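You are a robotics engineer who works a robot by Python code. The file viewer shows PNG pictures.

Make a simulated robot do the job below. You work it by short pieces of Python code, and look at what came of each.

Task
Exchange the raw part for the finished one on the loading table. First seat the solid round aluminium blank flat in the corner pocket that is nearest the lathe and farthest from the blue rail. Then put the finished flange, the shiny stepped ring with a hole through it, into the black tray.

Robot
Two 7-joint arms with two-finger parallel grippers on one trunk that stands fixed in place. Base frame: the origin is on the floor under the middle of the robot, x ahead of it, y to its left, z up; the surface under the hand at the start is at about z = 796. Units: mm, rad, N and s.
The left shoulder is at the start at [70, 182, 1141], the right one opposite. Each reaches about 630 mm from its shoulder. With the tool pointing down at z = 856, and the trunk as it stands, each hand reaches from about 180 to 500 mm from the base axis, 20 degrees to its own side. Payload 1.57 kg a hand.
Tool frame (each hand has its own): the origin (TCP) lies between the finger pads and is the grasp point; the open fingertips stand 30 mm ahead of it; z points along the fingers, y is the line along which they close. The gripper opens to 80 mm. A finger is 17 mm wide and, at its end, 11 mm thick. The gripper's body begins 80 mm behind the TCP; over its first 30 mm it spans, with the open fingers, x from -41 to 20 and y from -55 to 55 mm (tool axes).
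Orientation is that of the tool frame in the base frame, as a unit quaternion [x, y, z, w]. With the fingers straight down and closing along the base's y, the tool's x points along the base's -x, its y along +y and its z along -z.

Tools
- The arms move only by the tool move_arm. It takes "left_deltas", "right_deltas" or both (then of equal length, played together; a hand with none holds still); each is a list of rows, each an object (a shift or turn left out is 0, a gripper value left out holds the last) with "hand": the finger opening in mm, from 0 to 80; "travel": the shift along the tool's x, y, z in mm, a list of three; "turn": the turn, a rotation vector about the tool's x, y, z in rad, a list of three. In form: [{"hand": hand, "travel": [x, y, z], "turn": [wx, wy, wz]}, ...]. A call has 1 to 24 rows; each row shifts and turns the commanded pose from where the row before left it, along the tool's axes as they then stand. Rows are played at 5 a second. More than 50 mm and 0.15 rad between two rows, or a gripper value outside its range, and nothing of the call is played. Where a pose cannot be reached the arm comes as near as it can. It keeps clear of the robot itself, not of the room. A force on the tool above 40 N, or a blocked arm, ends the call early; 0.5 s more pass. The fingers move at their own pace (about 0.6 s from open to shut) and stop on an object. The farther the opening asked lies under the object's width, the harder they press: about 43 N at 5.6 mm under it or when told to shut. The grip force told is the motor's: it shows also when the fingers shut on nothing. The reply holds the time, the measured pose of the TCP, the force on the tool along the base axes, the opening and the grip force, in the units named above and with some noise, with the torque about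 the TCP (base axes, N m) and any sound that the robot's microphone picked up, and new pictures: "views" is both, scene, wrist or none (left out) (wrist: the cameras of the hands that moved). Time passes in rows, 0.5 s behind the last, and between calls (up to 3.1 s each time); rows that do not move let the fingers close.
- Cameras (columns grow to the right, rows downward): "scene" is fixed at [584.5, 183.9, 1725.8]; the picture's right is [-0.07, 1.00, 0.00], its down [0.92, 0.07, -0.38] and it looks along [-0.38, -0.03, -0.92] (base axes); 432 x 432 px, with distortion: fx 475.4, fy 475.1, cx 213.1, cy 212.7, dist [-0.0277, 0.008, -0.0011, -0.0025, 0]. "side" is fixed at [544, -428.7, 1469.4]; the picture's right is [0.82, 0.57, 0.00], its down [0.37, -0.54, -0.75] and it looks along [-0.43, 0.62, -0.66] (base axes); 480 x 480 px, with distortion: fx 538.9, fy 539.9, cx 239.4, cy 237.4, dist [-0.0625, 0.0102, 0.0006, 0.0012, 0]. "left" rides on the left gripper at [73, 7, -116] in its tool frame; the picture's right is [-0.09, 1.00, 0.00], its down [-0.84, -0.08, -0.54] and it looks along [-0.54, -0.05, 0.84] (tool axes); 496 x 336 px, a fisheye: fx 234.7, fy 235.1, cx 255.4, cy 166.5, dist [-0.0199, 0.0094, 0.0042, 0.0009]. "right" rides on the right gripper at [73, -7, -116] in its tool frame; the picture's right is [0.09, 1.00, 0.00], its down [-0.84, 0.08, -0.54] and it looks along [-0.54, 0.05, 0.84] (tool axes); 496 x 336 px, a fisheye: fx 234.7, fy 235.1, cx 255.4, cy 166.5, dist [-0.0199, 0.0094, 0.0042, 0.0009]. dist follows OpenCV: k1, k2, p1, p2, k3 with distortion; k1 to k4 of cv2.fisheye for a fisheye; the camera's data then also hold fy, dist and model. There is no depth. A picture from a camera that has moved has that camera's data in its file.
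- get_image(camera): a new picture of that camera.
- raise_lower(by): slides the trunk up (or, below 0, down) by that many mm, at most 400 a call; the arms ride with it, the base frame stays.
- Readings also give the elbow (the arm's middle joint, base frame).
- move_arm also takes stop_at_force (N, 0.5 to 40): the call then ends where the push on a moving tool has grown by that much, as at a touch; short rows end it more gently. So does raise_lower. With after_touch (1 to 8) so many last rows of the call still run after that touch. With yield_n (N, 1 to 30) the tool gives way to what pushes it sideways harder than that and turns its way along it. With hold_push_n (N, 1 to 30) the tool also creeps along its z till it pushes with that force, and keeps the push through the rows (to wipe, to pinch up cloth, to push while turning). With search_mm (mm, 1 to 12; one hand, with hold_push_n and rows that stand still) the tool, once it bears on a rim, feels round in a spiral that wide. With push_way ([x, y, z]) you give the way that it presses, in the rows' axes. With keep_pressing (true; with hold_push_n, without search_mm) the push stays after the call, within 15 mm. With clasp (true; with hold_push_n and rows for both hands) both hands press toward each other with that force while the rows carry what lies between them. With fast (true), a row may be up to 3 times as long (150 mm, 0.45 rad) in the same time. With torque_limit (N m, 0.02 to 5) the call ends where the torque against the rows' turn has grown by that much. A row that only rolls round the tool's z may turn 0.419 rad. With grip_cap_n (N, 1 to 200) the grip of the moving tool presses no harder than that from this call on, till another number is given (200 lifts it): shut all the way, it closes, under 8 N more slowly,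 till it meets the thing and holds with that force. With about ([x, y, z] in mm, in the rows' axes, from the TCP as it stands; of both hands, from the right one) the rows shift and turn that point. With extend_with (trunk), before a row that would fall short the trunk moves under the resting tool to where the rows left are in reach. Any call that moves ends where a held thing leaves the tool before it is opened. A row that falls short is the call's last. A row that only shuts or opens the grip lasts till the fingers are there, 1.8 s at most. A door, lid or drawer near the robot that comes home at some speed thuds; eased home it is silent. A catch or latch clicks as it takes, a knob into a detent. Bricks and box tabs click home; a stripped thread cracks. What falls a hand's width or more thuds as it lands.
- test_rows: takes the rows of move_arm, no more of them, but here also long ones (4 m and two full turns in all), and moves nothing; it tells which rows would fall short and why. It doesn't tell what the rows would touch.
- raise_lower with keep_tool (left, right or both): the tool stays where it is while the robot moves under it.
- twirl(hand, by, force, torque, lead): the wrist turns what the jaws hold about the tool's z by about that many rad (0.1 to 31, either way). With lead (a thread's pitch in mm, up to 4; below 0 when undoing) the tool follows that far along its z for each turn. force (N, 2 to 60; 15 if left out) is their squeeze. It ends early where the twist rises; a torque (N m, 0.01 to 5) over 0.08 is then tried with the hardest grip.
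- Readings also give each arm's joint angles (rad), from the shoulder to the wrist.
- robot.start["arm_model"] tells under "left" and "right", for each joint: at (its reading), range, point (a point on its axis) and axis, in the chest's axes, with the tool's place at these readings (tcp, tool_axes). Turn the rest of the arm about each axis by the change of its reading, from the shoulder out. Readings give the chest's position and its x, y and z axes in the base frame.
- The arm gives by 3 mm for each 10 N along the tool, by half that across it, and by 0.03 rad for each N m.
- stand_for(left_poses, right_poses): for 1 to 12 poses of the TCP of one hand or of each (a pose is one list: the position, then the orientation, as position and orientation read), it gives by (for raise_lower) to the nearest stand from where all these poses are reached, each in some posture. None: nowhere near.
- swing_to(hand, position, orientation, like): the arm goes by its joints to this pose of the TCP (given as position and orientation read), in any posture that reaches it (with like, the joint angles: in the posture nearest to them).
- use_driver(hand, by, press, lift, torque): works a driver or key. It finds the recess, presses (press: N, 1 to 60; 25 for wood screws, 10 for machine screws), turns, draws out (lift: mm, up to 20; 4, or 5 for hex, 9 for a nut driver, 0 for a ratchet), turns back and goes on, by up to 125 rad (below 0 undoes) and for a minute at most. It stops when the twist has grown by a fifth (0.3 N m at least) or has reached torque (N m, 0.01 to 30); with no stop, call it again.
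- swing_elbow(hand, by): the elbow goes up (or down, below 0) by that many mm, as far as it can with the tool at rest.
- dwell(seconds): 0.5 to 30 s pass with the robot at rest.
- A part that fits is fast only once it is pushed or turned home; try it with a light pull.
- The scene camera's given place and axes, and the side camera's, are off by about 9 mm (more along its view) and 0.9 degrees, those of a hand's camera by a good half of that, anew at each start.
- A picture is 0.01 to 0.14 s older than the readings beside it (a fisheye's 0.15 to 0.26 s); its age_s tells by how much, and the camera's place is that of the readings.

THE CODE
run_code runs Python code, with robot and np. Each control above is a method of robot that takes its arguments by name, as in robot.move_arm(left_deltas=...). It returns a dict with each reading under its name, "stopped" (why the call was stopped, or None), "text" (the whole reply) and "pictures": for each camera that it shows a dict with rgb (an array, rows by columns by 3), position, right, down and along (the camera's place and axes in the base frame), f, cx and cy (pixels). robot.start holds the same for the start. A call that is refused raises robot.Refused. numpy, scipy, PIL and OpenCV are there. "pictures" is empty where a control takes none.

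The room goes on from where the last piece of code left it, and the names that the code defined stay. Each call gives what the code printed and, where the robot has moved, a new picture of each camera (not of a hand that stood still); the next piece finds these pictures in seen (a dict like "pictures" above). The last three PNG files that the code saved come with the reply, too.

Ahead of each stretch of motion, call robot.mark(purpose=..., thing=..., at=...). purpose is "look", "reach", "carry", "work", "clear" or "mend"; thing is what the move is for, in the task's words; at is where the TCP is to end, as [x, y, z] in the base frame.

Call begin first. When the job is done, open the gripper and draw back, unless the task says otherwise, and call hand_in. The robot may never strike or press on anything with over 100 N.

Request:
begin()

```text
The code runs in /workdir/runs/start0.
time_s: 0.0
left_position: [283.1, 329.6, 1137.9]
left_orientation: [-0.001, 1.0, -0.001, 0.001]
left_wrist_force: [0.3, 0.6, 0.2]
left_torque: [0.03, 0.03, -0.03]
left_grip_width: 79.9
left_grasp_force: 0.0
left_joint angles: [0.0, 2.231, 0.339, 1.564, 2.257, -1.84, 0.209]
left_elbow: [91.7, 352.8, 1282.1]
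right_position: [327.7, 26.0, 1136.3]
right_orientation: [0.0, 1.0, 0.0, -0.001]
right_wrist_force: [0.1, 1.4, -0.1]
right_torque: [0.03, 0.01, 0.01]
right_grip_width: 80.1
right_grasp_force: 0.1
right_joint angles: [2.087, -0.087, -1.286, 1.033, -1.211, 2.011, -1.864]
right_elbow: [254.7, -140.1, 1252.4]
trunk travel left (down, up): [-779.0, 161.0]
chest position: [2.1, 1.5, 1140.3]
chest axes: [[1.0, 0.0004, -0.0021], [-0.0004, 1.0, -0.0018], [0.0021, 0.0018, 1.0]]
at 0 s; pictures: scene, right, left, side
```

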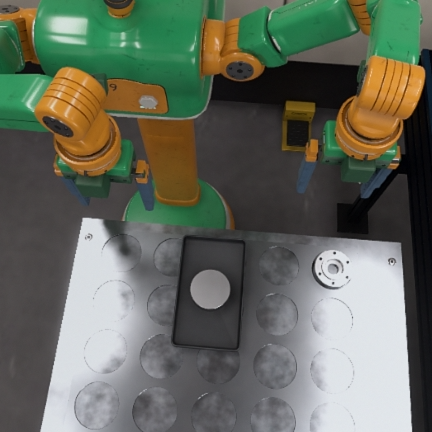

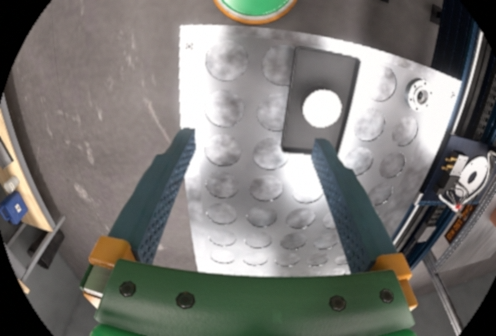

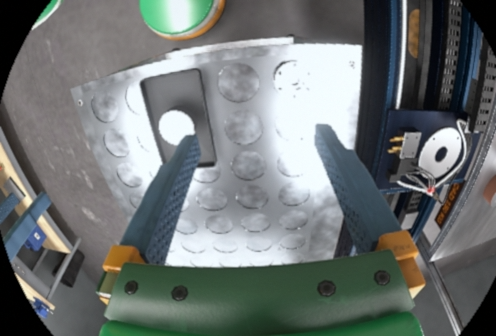

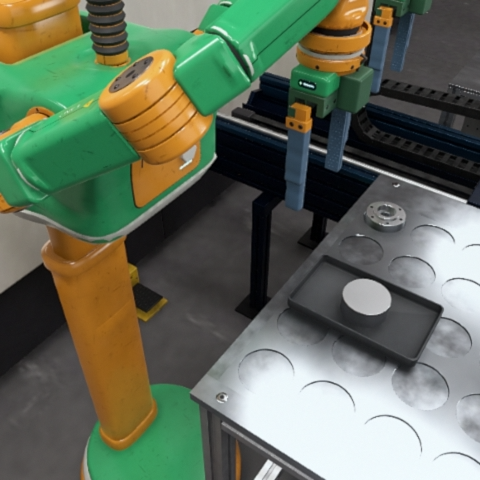

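```python
from PIL import Image
import cv2, json
P=robot.start["pictures"]
for k,v in P.items():
    print(k,{a:(b if a!='rgb' else b.shape) for a,b in v.items()})
print({k:v for k,v in robot.start.items() if k not in('pictures','text')})
def save(p,name,s=2.5,crop=None):
    im=p['rgb'] if isinstance(p,dict) else p
    if crop: im=im[crop[1]:crop[3],crop[0]:crop[2]]
    Image.fromarray(cv2.resize(np.asarray(im,np.uint8),None,fx=s,fy=s,interpolation=cv2.INTER_CUBIC)).save(name)
save(P['scene'],'a.png');save(P['right'],'b.png');save(P['left'],'c.png')
```

```text
scene {'position': array([ 584.5,  183.9, 1725.8]), 'right': array([-0.0727,  0.9974,  0.    ]), 'down': array([ 0.9215,  0.0672, -0.3825]), 'along': array([-0.3815, -0.0278, -0.9239]), 'f': 475.4, 'cx': 213.1, 'cy': 212.7, 'fy': 475.1, 'dist': array([-0.0277,  0.008 , -0.0011, -0.0025,  0.    ]), 'model': 'radial', 'age_s': 0.045, 'rgb': (432, 432, 3)}
right {'position': array([ 256. ,   19.6, 1252. ]), 'right': array([-0.0927,  0.9957, -0.0018]), 'down': array([0.8369, 0.079 , 0.5416]), 'along': array([ 0.5393,  0.0487, -0.8406]), 'f': 234.7, 'cx': 255.4, 'cy': 166.5, 'fy': 235.1, 'dist': array([-0.0199,  0.0094,  0.0042,  0.0009]), 'model': 'fisheye', 'age_s': 0.212, 'rgb': (336, 496, 3)}
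left {'position': array([ 209.9,  337. , 1253.5]), 'right': array([ 0.0911,  0.9958, -0.0011]), 'down': array([ 0.8374, -0.0761,  0.5413]), 'along': array([ 0.5389, -0.0503, -0.8408]), 'f': 234.7, 'cx': 255.4, 'cy': 166.5, 'fy': 235.1, 'dist': array([-0.0199,  0.0094,  0.0042,  0.0009]), 'model': 'fisheye', 'age_s': 0.195, 'rgb': (336, 496, 3)}
side {'position': array([ 544. , -428.7, 1469.4]), 'right': array([0.824 , 0.5665, 0.    ]), 'down': array([ 0.3723, -0.5416, -0.7537]), 'along': array([-0.427 ,  0.6211, -0.6572]), 'f': 538.9, 'cx': 239.4, 'cy': 237.4, 'fy': 539.9, 'dist': array([-0.0625,  0.0102,  0.0006,  0.0012,  0.    ]), 'model': 'radial', 'age_s': 0.039, 'rgb': (480, 480, 3)}
{'stopped': None, 'time_s': 0.0, 'left_position': [283.1, 329.6, 1137.9], 'left_orientation': [-0.001, 1.0, -0.001, 0.001], 'left_wrist_force': [0.3, 0.6, 0.2], 'left_torque': [0.03, 0.03, -0.03], 'left_grip_width': 79.9, 'left_grasp_force': 0.0, 'left_joint angles': [0.0, 2.231, 0.339, 1.564, 2.257, -1.84, 0.209], 'left_elbow': [91.7, 352.8, 1282.1], 'right_position': [327.7, 26.0, 1136.3], 'right_orientation': [0.0, 1.0, 0.0, -0.001], 'right_wrist_force': [0.1, 1.4, -0.1], 'right_torque': [0.03, 0.01, 0.01], 'right_grip_width': 80.1, 'right_grasp_force': 0.1, 'right_joint angles': [2.087, -0.087, -1.286, 1.033, -1.211, 2.011, -1.864], 'right_elbow': [254.7, -140.1, 1252.4], 'trunk travel left (down, up)': [-779.0, 161.0], 'chest position': [2.1, 1.5, 1140.3], 'chest axes': [[1.0, 0.0004, -0.0021], [-0.0004, 1.0, -0.0018], [0.0021, 0.0018, 1.0]], 'arm_model': {'left': {'at': [0.00035, 2.23071, 0.33824, 1.56451, 2.25671, -1.83888, 0.20892], 'range': [[-1.15192, 2.96706], [-0.40143, 2.56563], [-2.56563, 2.56563], [0.03491, 2.51327], [-2.86234, 2.86234], [-2.00713, 2.00713], [-3.00197, 3.00197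]], 'point': [[67.6, 127.7, 0.2], [67.6, 179.9, 0.3], [67.5, 231.6, 40.5], [88.4, 347.7, 140.4], [149.0, 352.5, 171.4], [278.2, 325.3, 208.1], [278.5, 325.4, 153.1]], 'axis': [[0.0, -1.0, -0.0018], [1.0, 0.0, 0.0024], [0.0015, -0.7889, -0.6145], [0.3336, 0.5796, -0.7434], [-0.9427, 0.199, -0.2679], [-0.2056, -0.9786, -0.0033], [-0.0038, -0.0026, 1.0]], 'slides': [False, False, False, False, False, False, False], 'tcp': [279.1, 325.8, -1.9], 'tool_axes': [[-1.0, -0.0018, -0.0038], [-0.0018, 1.0, 0.0026], [0.0038, 0.0026, -1.0]]}, 'right': {'at': [2.08794, -0.08779, -1.28578, 1.03323, -1.21091, 2.00992, -1.86366], 'range': [[-1.15192, 2.96706], [-0.40143, 2.56563], [-2.56563, 2.56563], [0.03491, 2.51327], [-2.86234, 2.86234], [-2.00713, 2.00713], [-3.00197, 3.00197]], 'point': [[67.6, -131.9, -0.3], [67.6, -184.1, -0.4], [124.3, -178.4, 32.0], [251.7, -143.8, 112.2], [287.6, -97.2, 147.0], [323.2, 21.4, 205.7], [323.4, 21.5, 150.7]], 'axis': [[0.0, -1.0, -0.0018], [0.4962, 0.0016, -0.8682], [0.8649, 0.0868, 0.4945], [-0.4548, -0.2817, 0.8449], [0.2602, 0.8652, 0.4286], [-0.9573, 0.289, -0.0021], [0.0031, 0.0029, -1.0]], 'slides': [False, False, False, False, False, False, False], 'tcp': [323.9, 22.0, -4.3], 'tool_axes': [[-1.0, 0.0003, -0.0031], [0.0003, 1.0, 0.0029], [0.0031, 0.0029, -1.0]]}}}
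at 0 s; pictures: a.png, b.png, c.png
```

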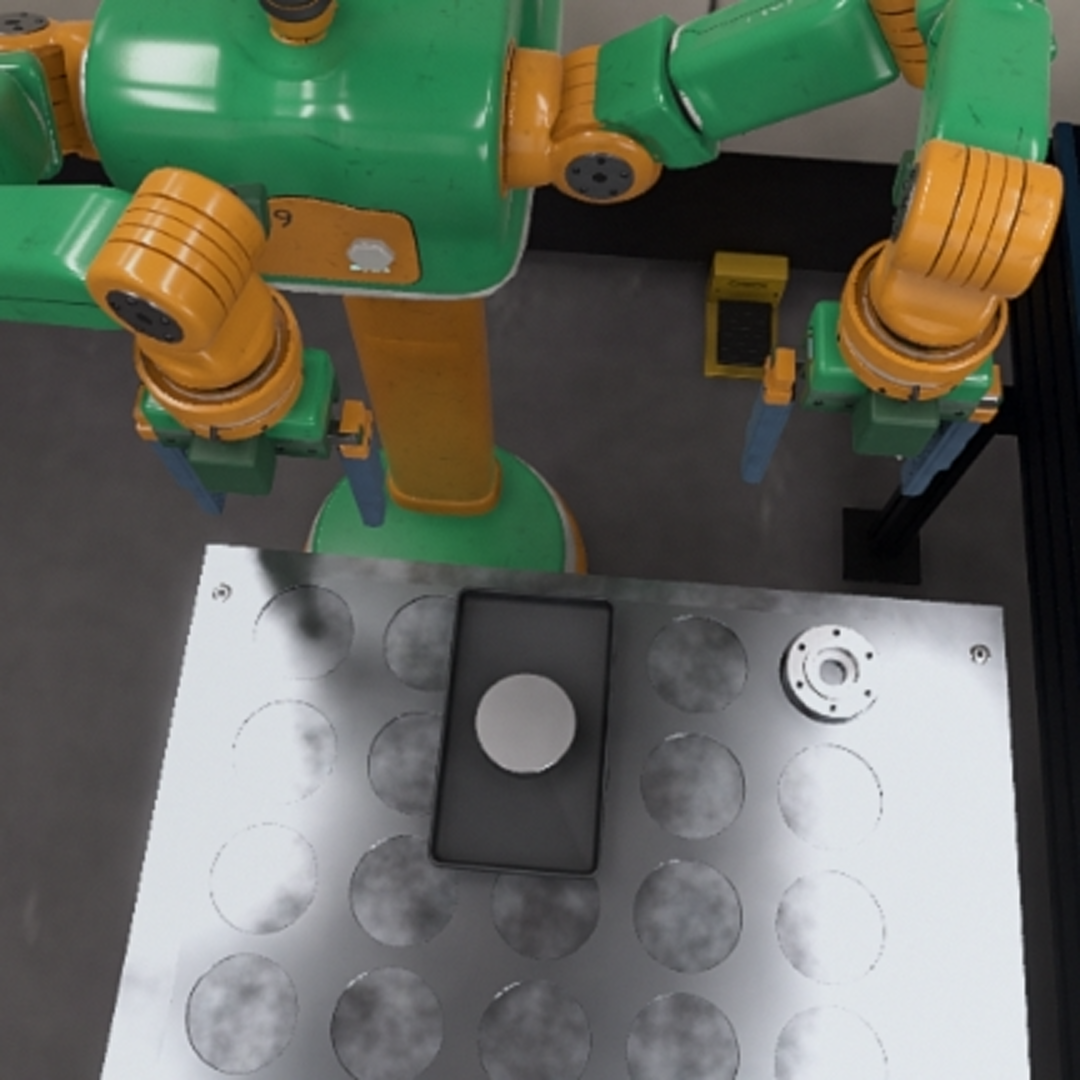

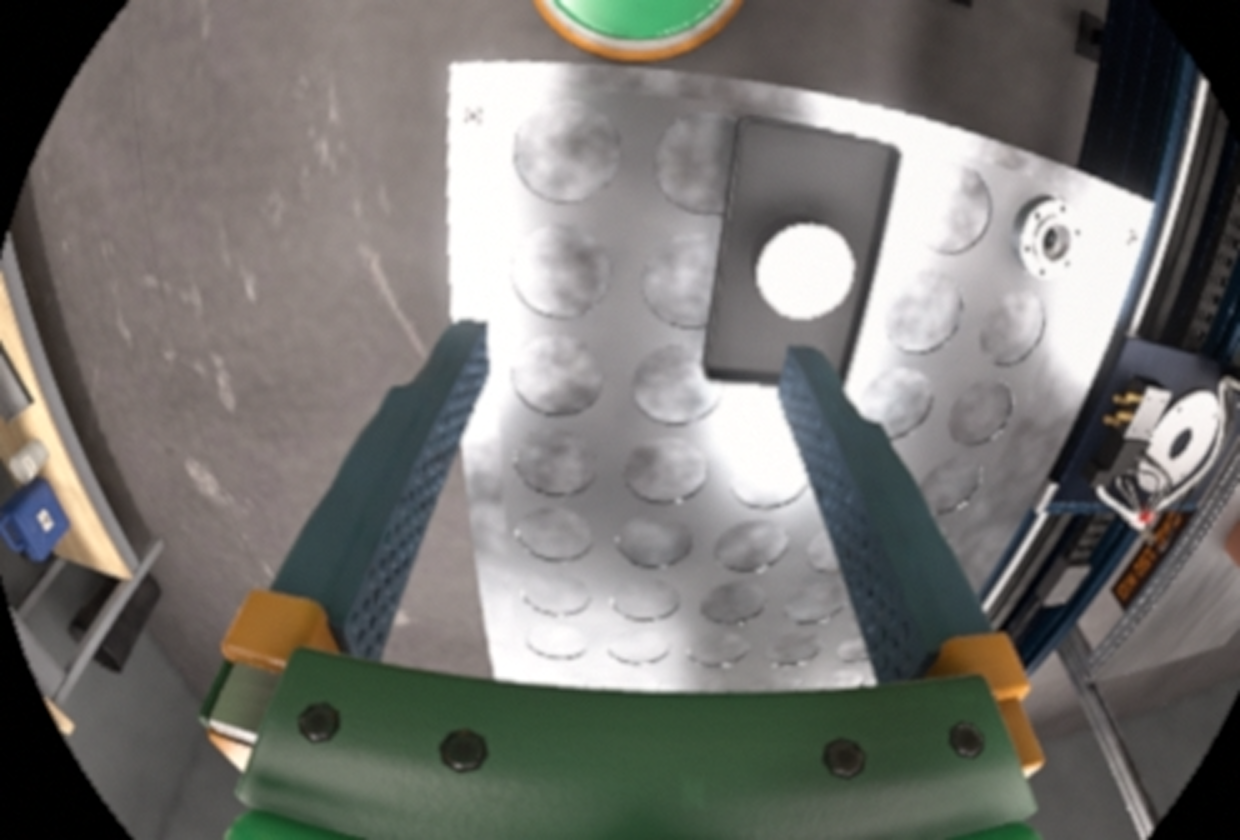

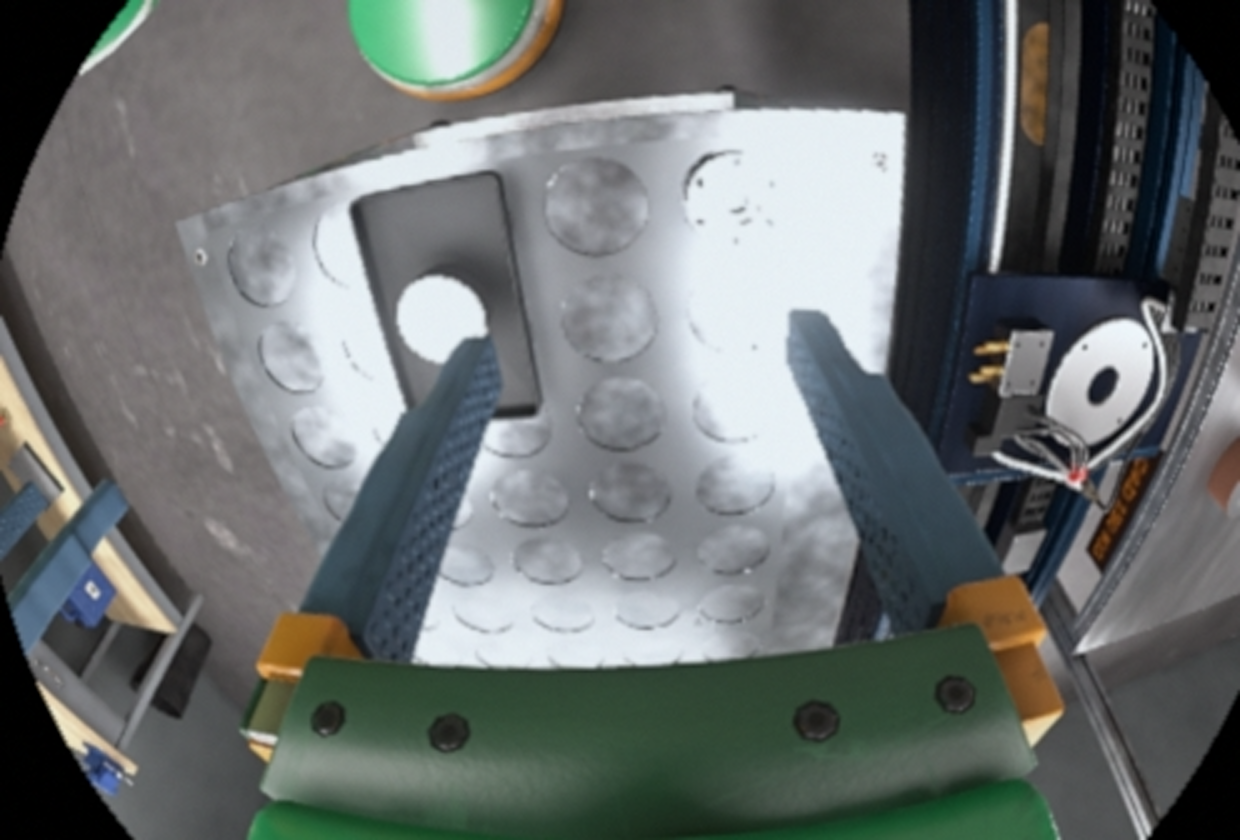

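```python
save(P['side'],'a.png',2.5)
def gam(im,g): return (255*(np.asarray(im)/255.)**g).astype(np.uint8)
save(gam(P['scene']['rgb'],0.5),'b.png',2.5)
save(gam(P['side']['rgb'],0.5),'c.png',2.5)
```

```text
at 0 s; pictures: a.png, b.png, c.png
```

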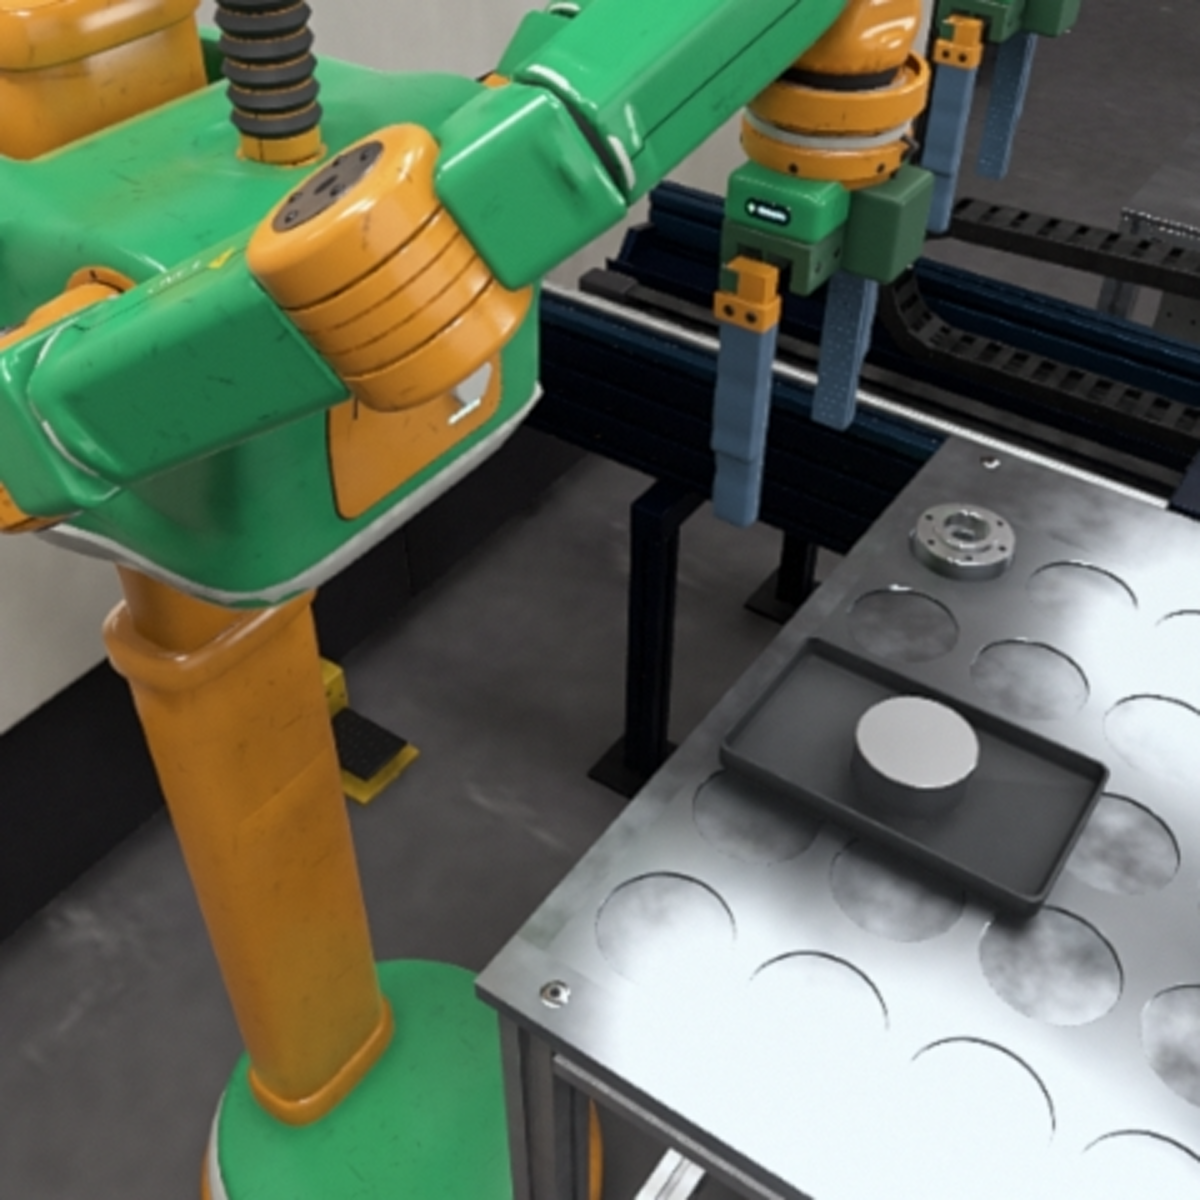

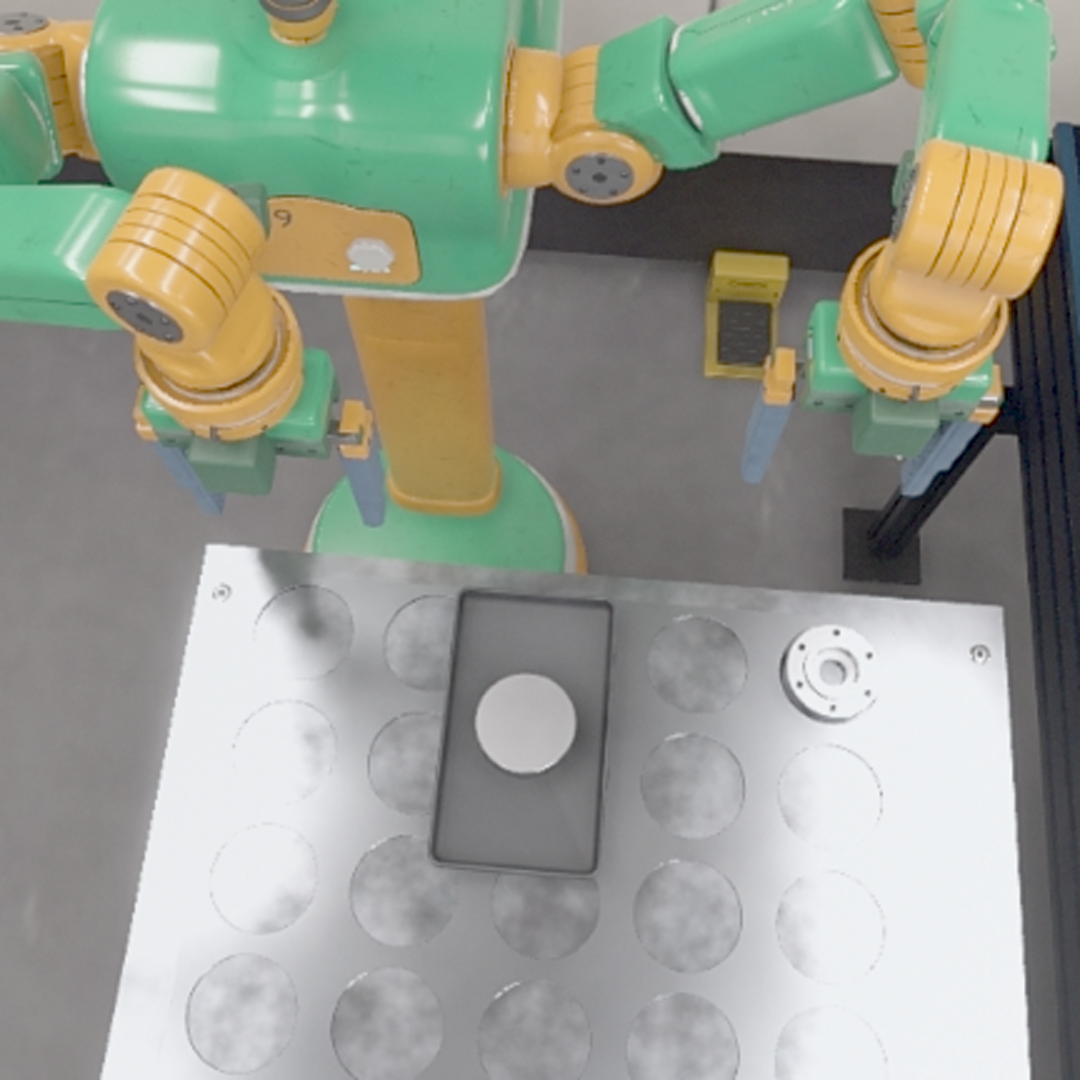

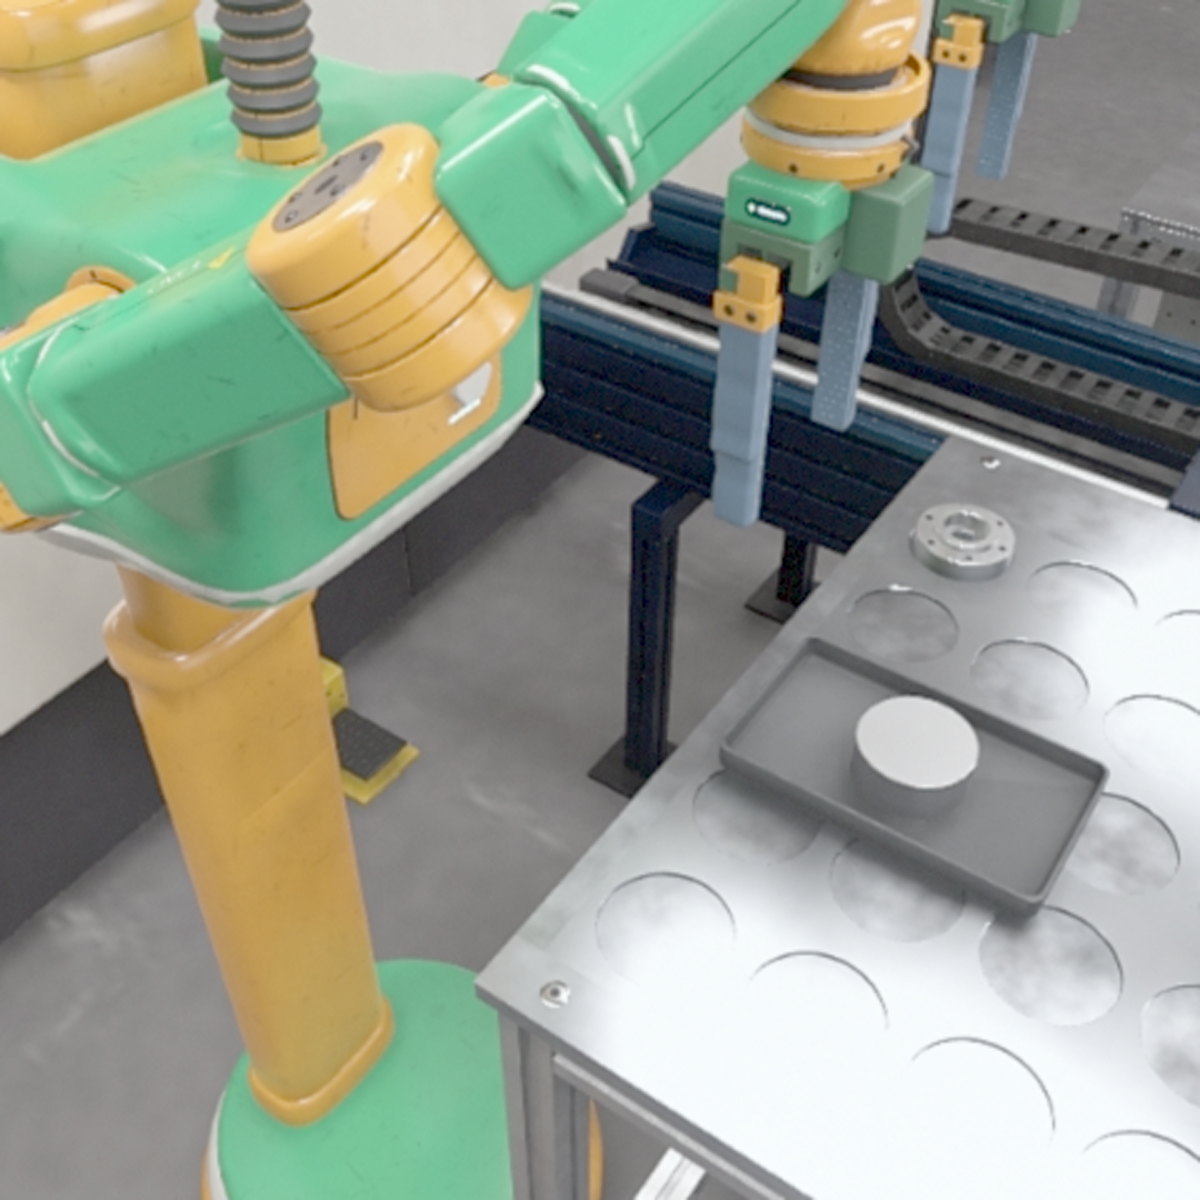

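```python
from scipy.spatial.transform import Rotation as Rot
from scipy.optimize import least_squares
def Rc(p): return np.array([p['right'],p['down'],p['along']],float)
def Km(p): return np.array([[p['f'],0,p['cx']],[0,p['fy'],p['cy']],[0,0,1.]])
def proj(p,X):
    X=np.atleast_2d(np.asarray(X,float)); Xc=(X-p['position'])@Rc(p).T
    d=np.asarray(p['dist'],float)
    if p['model']=='fisheye':
        r=np.hypot(Xc[:,0],Xc[:,1]); th=np.arctan2(r,Xc[:,2])
        td=th*(1+d[0]*th**2+d[1]*th**4+d[2]*th**6+d[3]*th**8)
        s=td/np.maximum(r,1e-9)
        return np.c_[p['f']*Xc[:,0]*s+p['cx'],p['fy']*Xc[:,1]*s+p['cy']]
    x=Xc[:,0]/Xc[:,2];y=Xc[:,1]/Xc[:,2];r2=x*x+y*y
    k=1+d[0]*r2+d[1]*r2**2+d[4]*r2**3
    xd=x*k+2*d[2]*x*y+d[3]*(r2+2*x*x); yd=y*k+d[2]*(r2+2*y*y)+2*d[3]*x*y
    return np.c_[p['f']*xd+p['cx'],p['fy']*yd+p['cy']]
def rays(p,uv):
    uv=np.atleast_2d(np.asarray(uv,float)).reshape(-1,1,2)
    if p['model']=='fisheye': n=cv2.fisheye.undistortPoints(uv,Km(p),np.asarray(p['dist'],float))
    else: n=cv2.undistortPoints(uv,Km(p),np.asarray(p['dist'],float))
    n=n.reshape(-1,2); d=np.c_[n,np.ones(len(n))]@Rc(p)
    return d/np.linalg.norm(d,axis=1)[:,None]
def onz(p,uv,z):
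    d=rays(p,uv); t=(z-p['position'][2])/d[:,2]
    return p['position']+d*t[:,None]
def tri(obs):
    A=np.zeros((3,3));b=np.zeros(3)
    for p,uv in obs:
        d=rays(p,uv)[0];M=np.eye(3)-np.outer(d,d);A+=M;b+=M@p['position']
    X=np.linalg.solve(A,b)
    return X,[np.round(proj(p,X)[0]-uv,1) for p,uv in obs]
def ortho(p,z,x0,x1,y0,y1,s=2,grid=50):
    xs=np.arange(x0,x1,1/s);ys=np.arange(y0,y1,1/s)
    Y,X=np.meshgrid(ys,xs)
    uv=proj(p,np.c_[X.ravel(),Y.ravel(),np.full(X.size,z)]).astype(np.float32)
    im=cv2.remap(np.asarray(p['rgb'],np.uint8),uv[:,0].reshape(X.shape),uv[:,1].reshape(X.shape),cv2.INTER_CUBIC)
    if grid:
        for gx in range(int(np.ceil(x0/grid))*grid,int(x1),grid):
            for gy in range(int(np.ceil(y0/grid))*grid,int(y1),grid):
                cv2.drawMarker(im,(int((gy-y0)*s),int((gx-x0)*s)),(255,0,0),cv2.MARKER_CROSS,7,1)
            cv2.putText(im,str(gx),(2,int((gx-x0)*s)),0,0.4,(255,0,0),1)
        for gy in range(int(np.ceil(y0/grid))*grid,int(y1),grid):
            cv2.putText(im,str(gy),(int((gy-y0)*s),10),0,0.4,(255,0,0),1)
    return im
for k,n in (('scene','a'),('side','b'),('right','c')):
    Image.fromarray(ortho(P[k],796,200,650,-120,580,1.8)).save(n+'.png')
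```

```text
at 0 s; pictures: a.png, b.png, c.png
```

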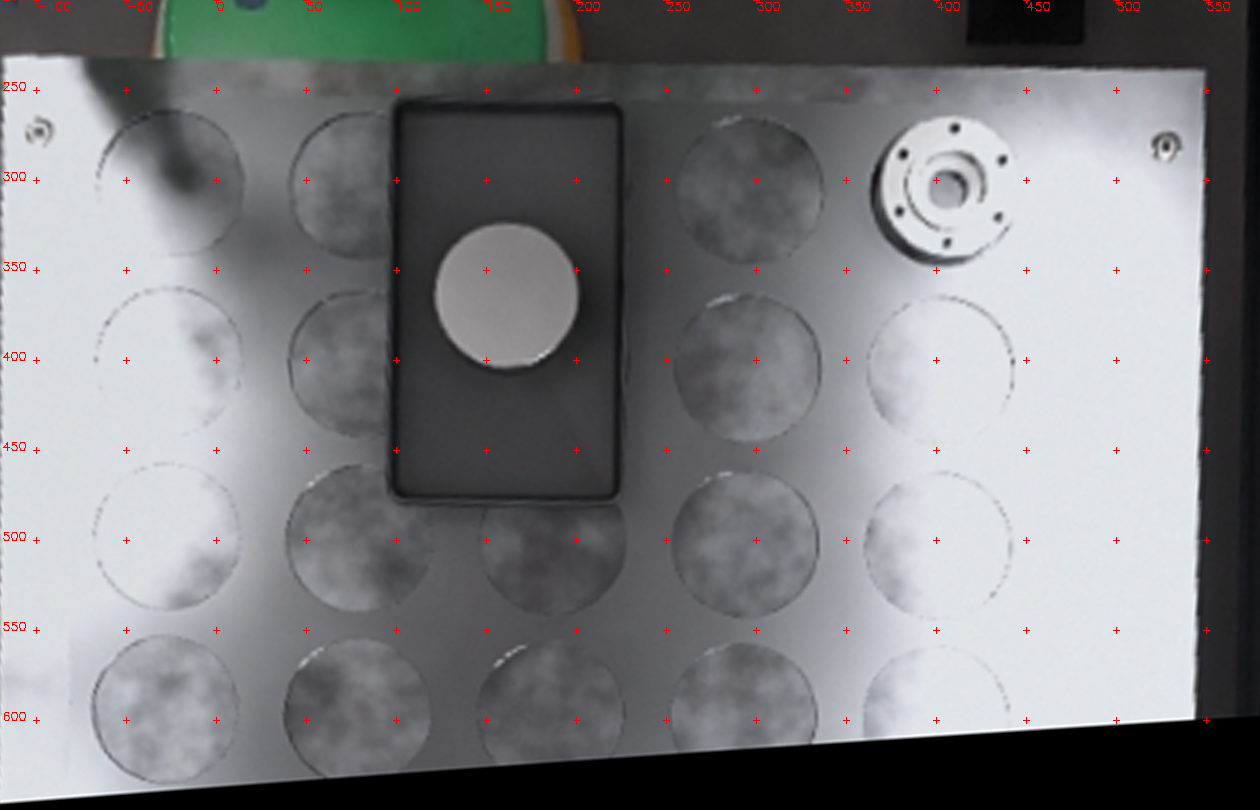

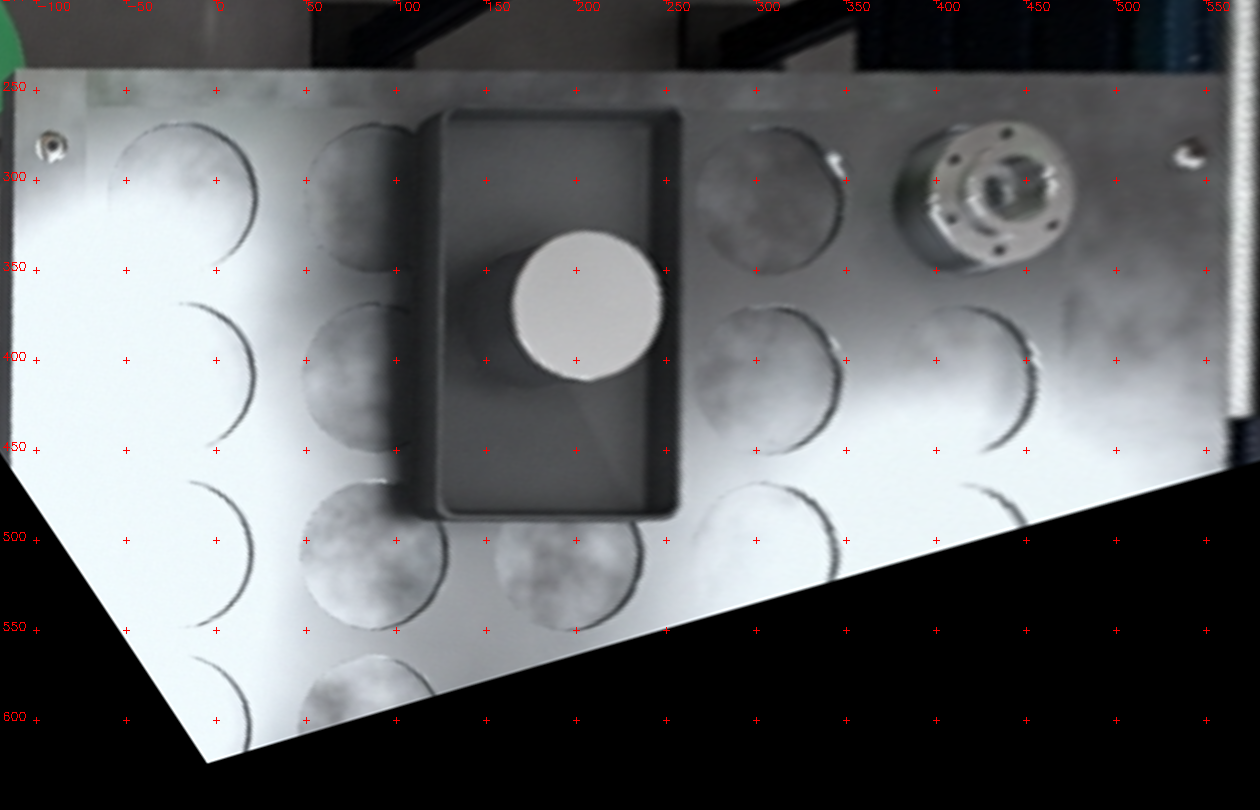

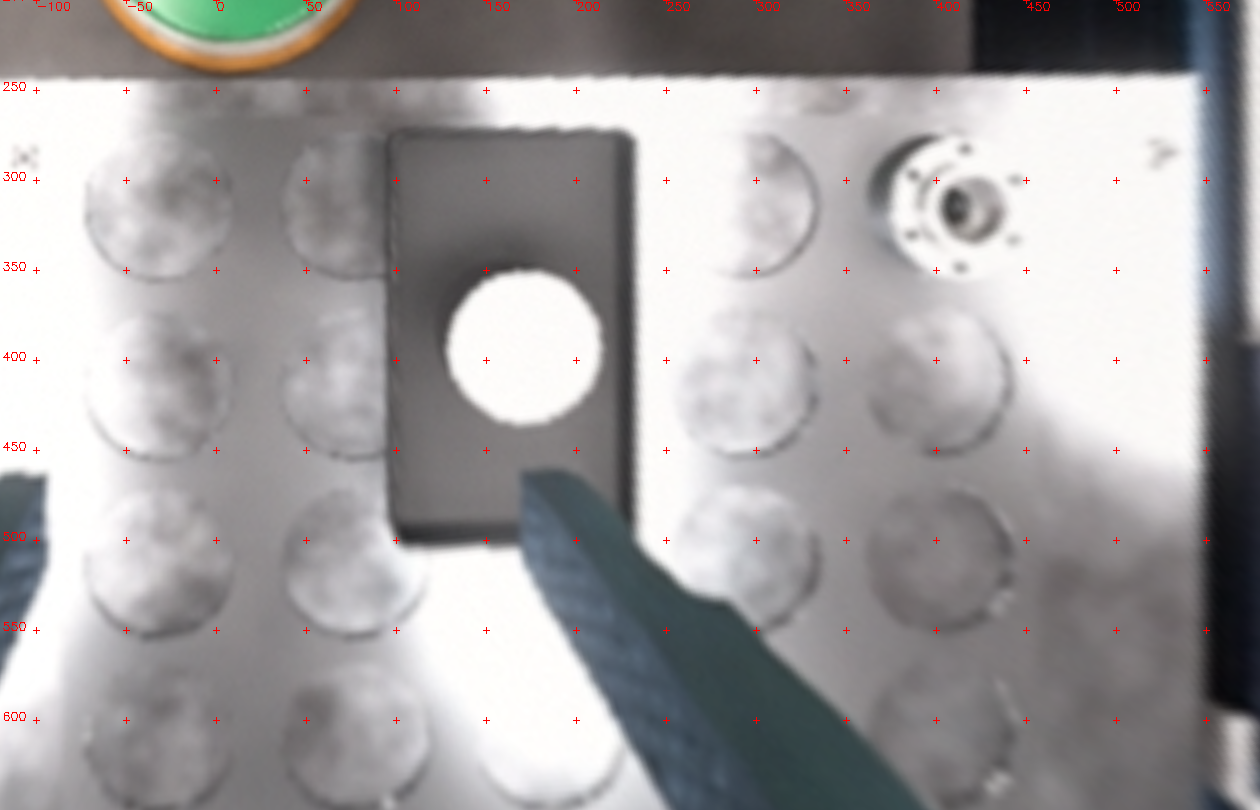

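```python
def avg(cam,n=6):
    ps=[robot.get_image(camera=cam) for i in range(n)]
    pp=[(r['pictures'][cam] if 'pictures' in r else r) for r in ps]
    p=dict(pp[0]); p['rgbf']=np.mean([q['rgb'].astype(float) for q in pp],0); p['rgb']=np.clip(p['rgbf']+.5,0,255).astype(np.uint8)
    for k in('position','right','down','along'): p[k]=np.mean([q[k] for q in pp],0)
    p['raw']=ps
    return p
A0={c:avg(c) for c in('scene','side','left','right')}
print(A0['left']['raw'][0].keys()); print(A0['left']['raw'][0]['text'])
for r in A0['left']['raw']: print(r['pictures']['left']['position'],r['pictures']['left']['along'],r.get('left_position'))
save(A0['scene'],'a.png',4,(60,120,432,432))
save(A0['side'],'b.png',4,(180,150,480,480))
save(A0['side'],'c.png',5,(260,0,460,230))
```

```text
dict_keys(['stopped', 'text', 'taken', 'pictures'])
taken
[ 209.9  337.  1253.5] [ 0.5389 -0.0503 -0.8408] None
[ 209.9  337.  1253.5] [ 0.5389 -0.0503 -0.8408] None
[ 209.9  337.  1253.5] [ 0.5389 -0.0503 -0.8408] None
[ 209.9  337.  1253.5] [ 0.5389 -0.0503 -0.8408] None
[ 209.9  337.  1253.5] [ 0.5389 -0.0503 -0.8408] None
[ 209.9  337.  1253.5] [ 0.5389 -0.0503 -0.8408] None
at 0 s; pictures: a.png, b.png, c.png
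```

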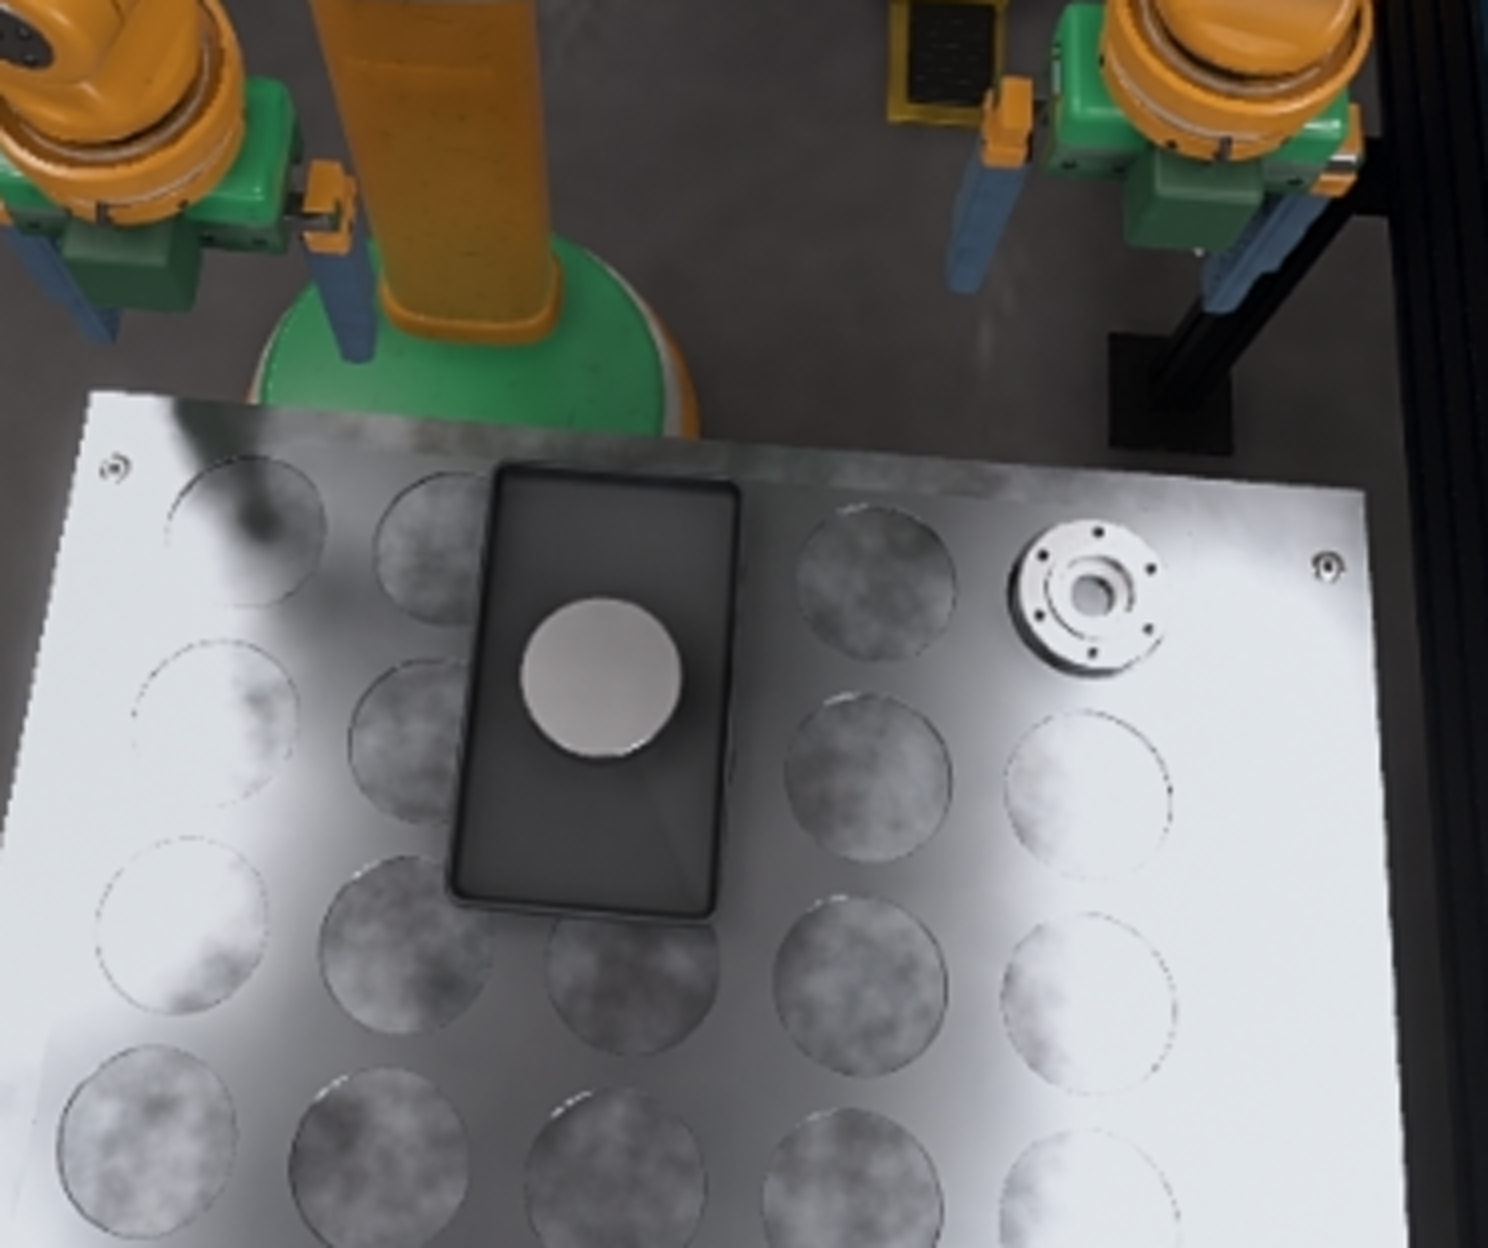

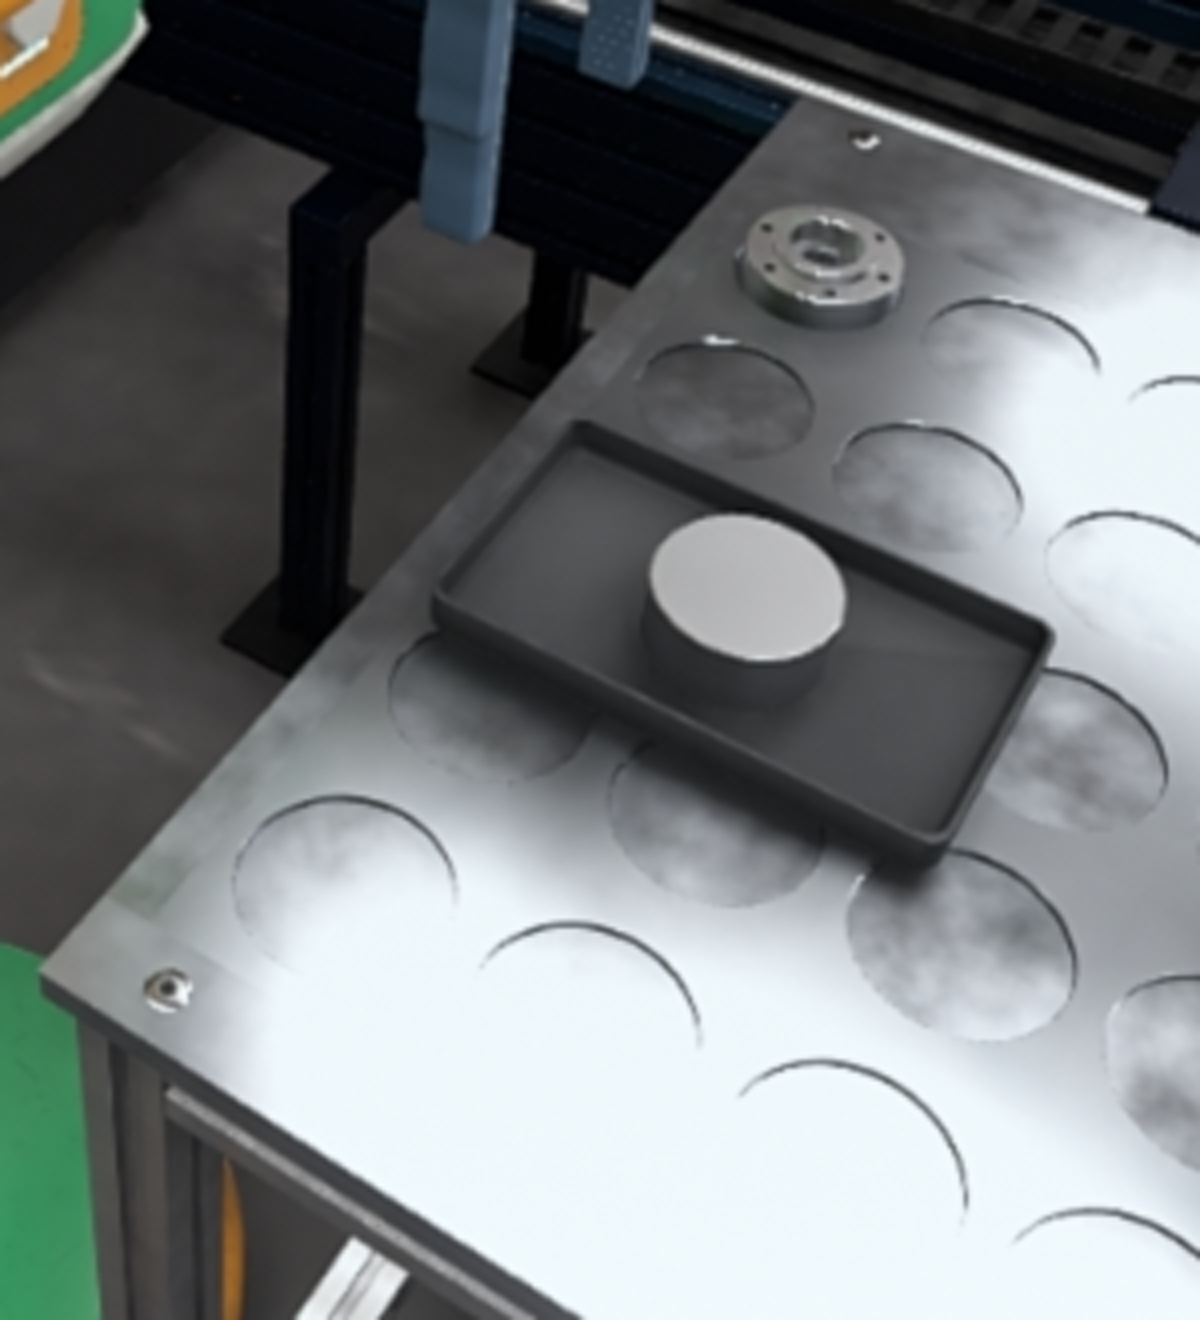

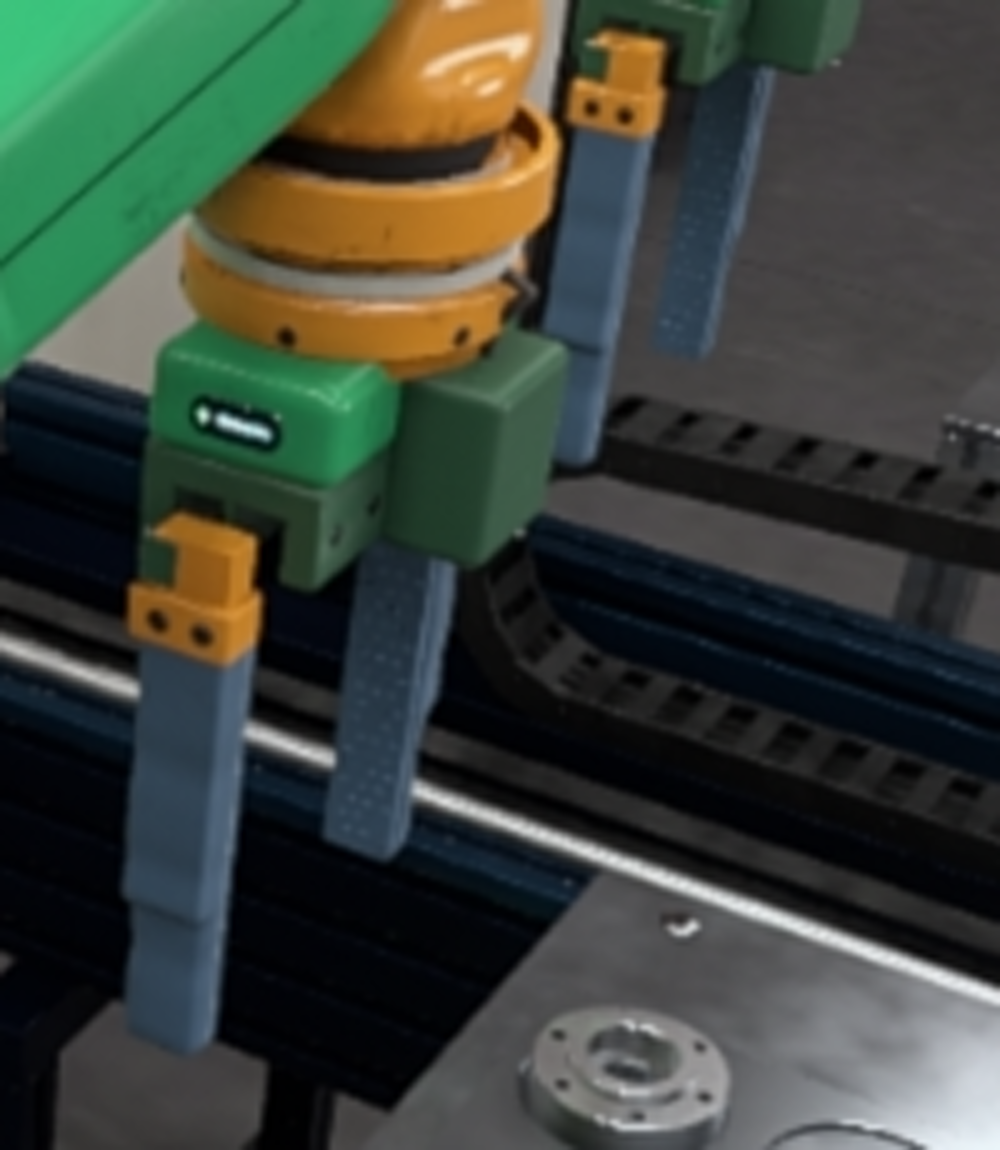

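```python
def pose(r,h): return np.array(r[h+'_position'],float),Rot.from_quat(r[h+'_orientation']).as_matrix()
def finger_edges(w=80):
    E=[]
    for s in(1,-1):
        c=[[x,s*y,30] for x,y in((8.5,w/2),(-8.5,w/2),(-8.5,w/2+11),(8.5,w/2+11),(8.5,w/2))]
        E.append(np.array(c,float))
        for x in(8.5,-8.5): E.append(np.array([[x,s*w/2,z] for z in np.linspace(30,-50,12)]))
    return E
def overlay(p,lines,name,s=4,crop=None,g=1,col=(255,0,0)):
    im=gam(p['rgb'],g) if g!=1 else p['rgb']
    crop=crop or (0,0,im.shape[1],im.shape[0])
    im=cv2.resize(np.ascontiguousarray(im[crop[1]:crop[3],crop[0]:crop[2]]),None,fx=s,fy=s,interpolation=cv2.INTER_CUBIC)
    for L in lines:
        uv=(proj(p,L)-crop[:2]+.5)*s-.5
        if np.abs(uv).max()<1e5: cv2.polylines(im,[np.round(uv*16).astype(np.int32)],False,col,1,cv2.LINE_AA,4)
    if name: Image.fromarray(im).save(name)
    return im
S=robot.start
def fl(r,h,w=80):
    t,R=pose(r,h); return [e@R.T+t for e in finger_edges(w)]
overlay(A0['left'],fl(S,'left'),'a.png',4,(60,20,400,290))
overlay(A0['right'],fl(S,'right'),'b.png',4,(130,10,480,290))
overlay(A0['side'],fl(S,'right')+fl(S,'left'),'c.png',6,(260,0,440,230))
```

```text
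at 0 s; pictures: a.png, b.png, c.png
```

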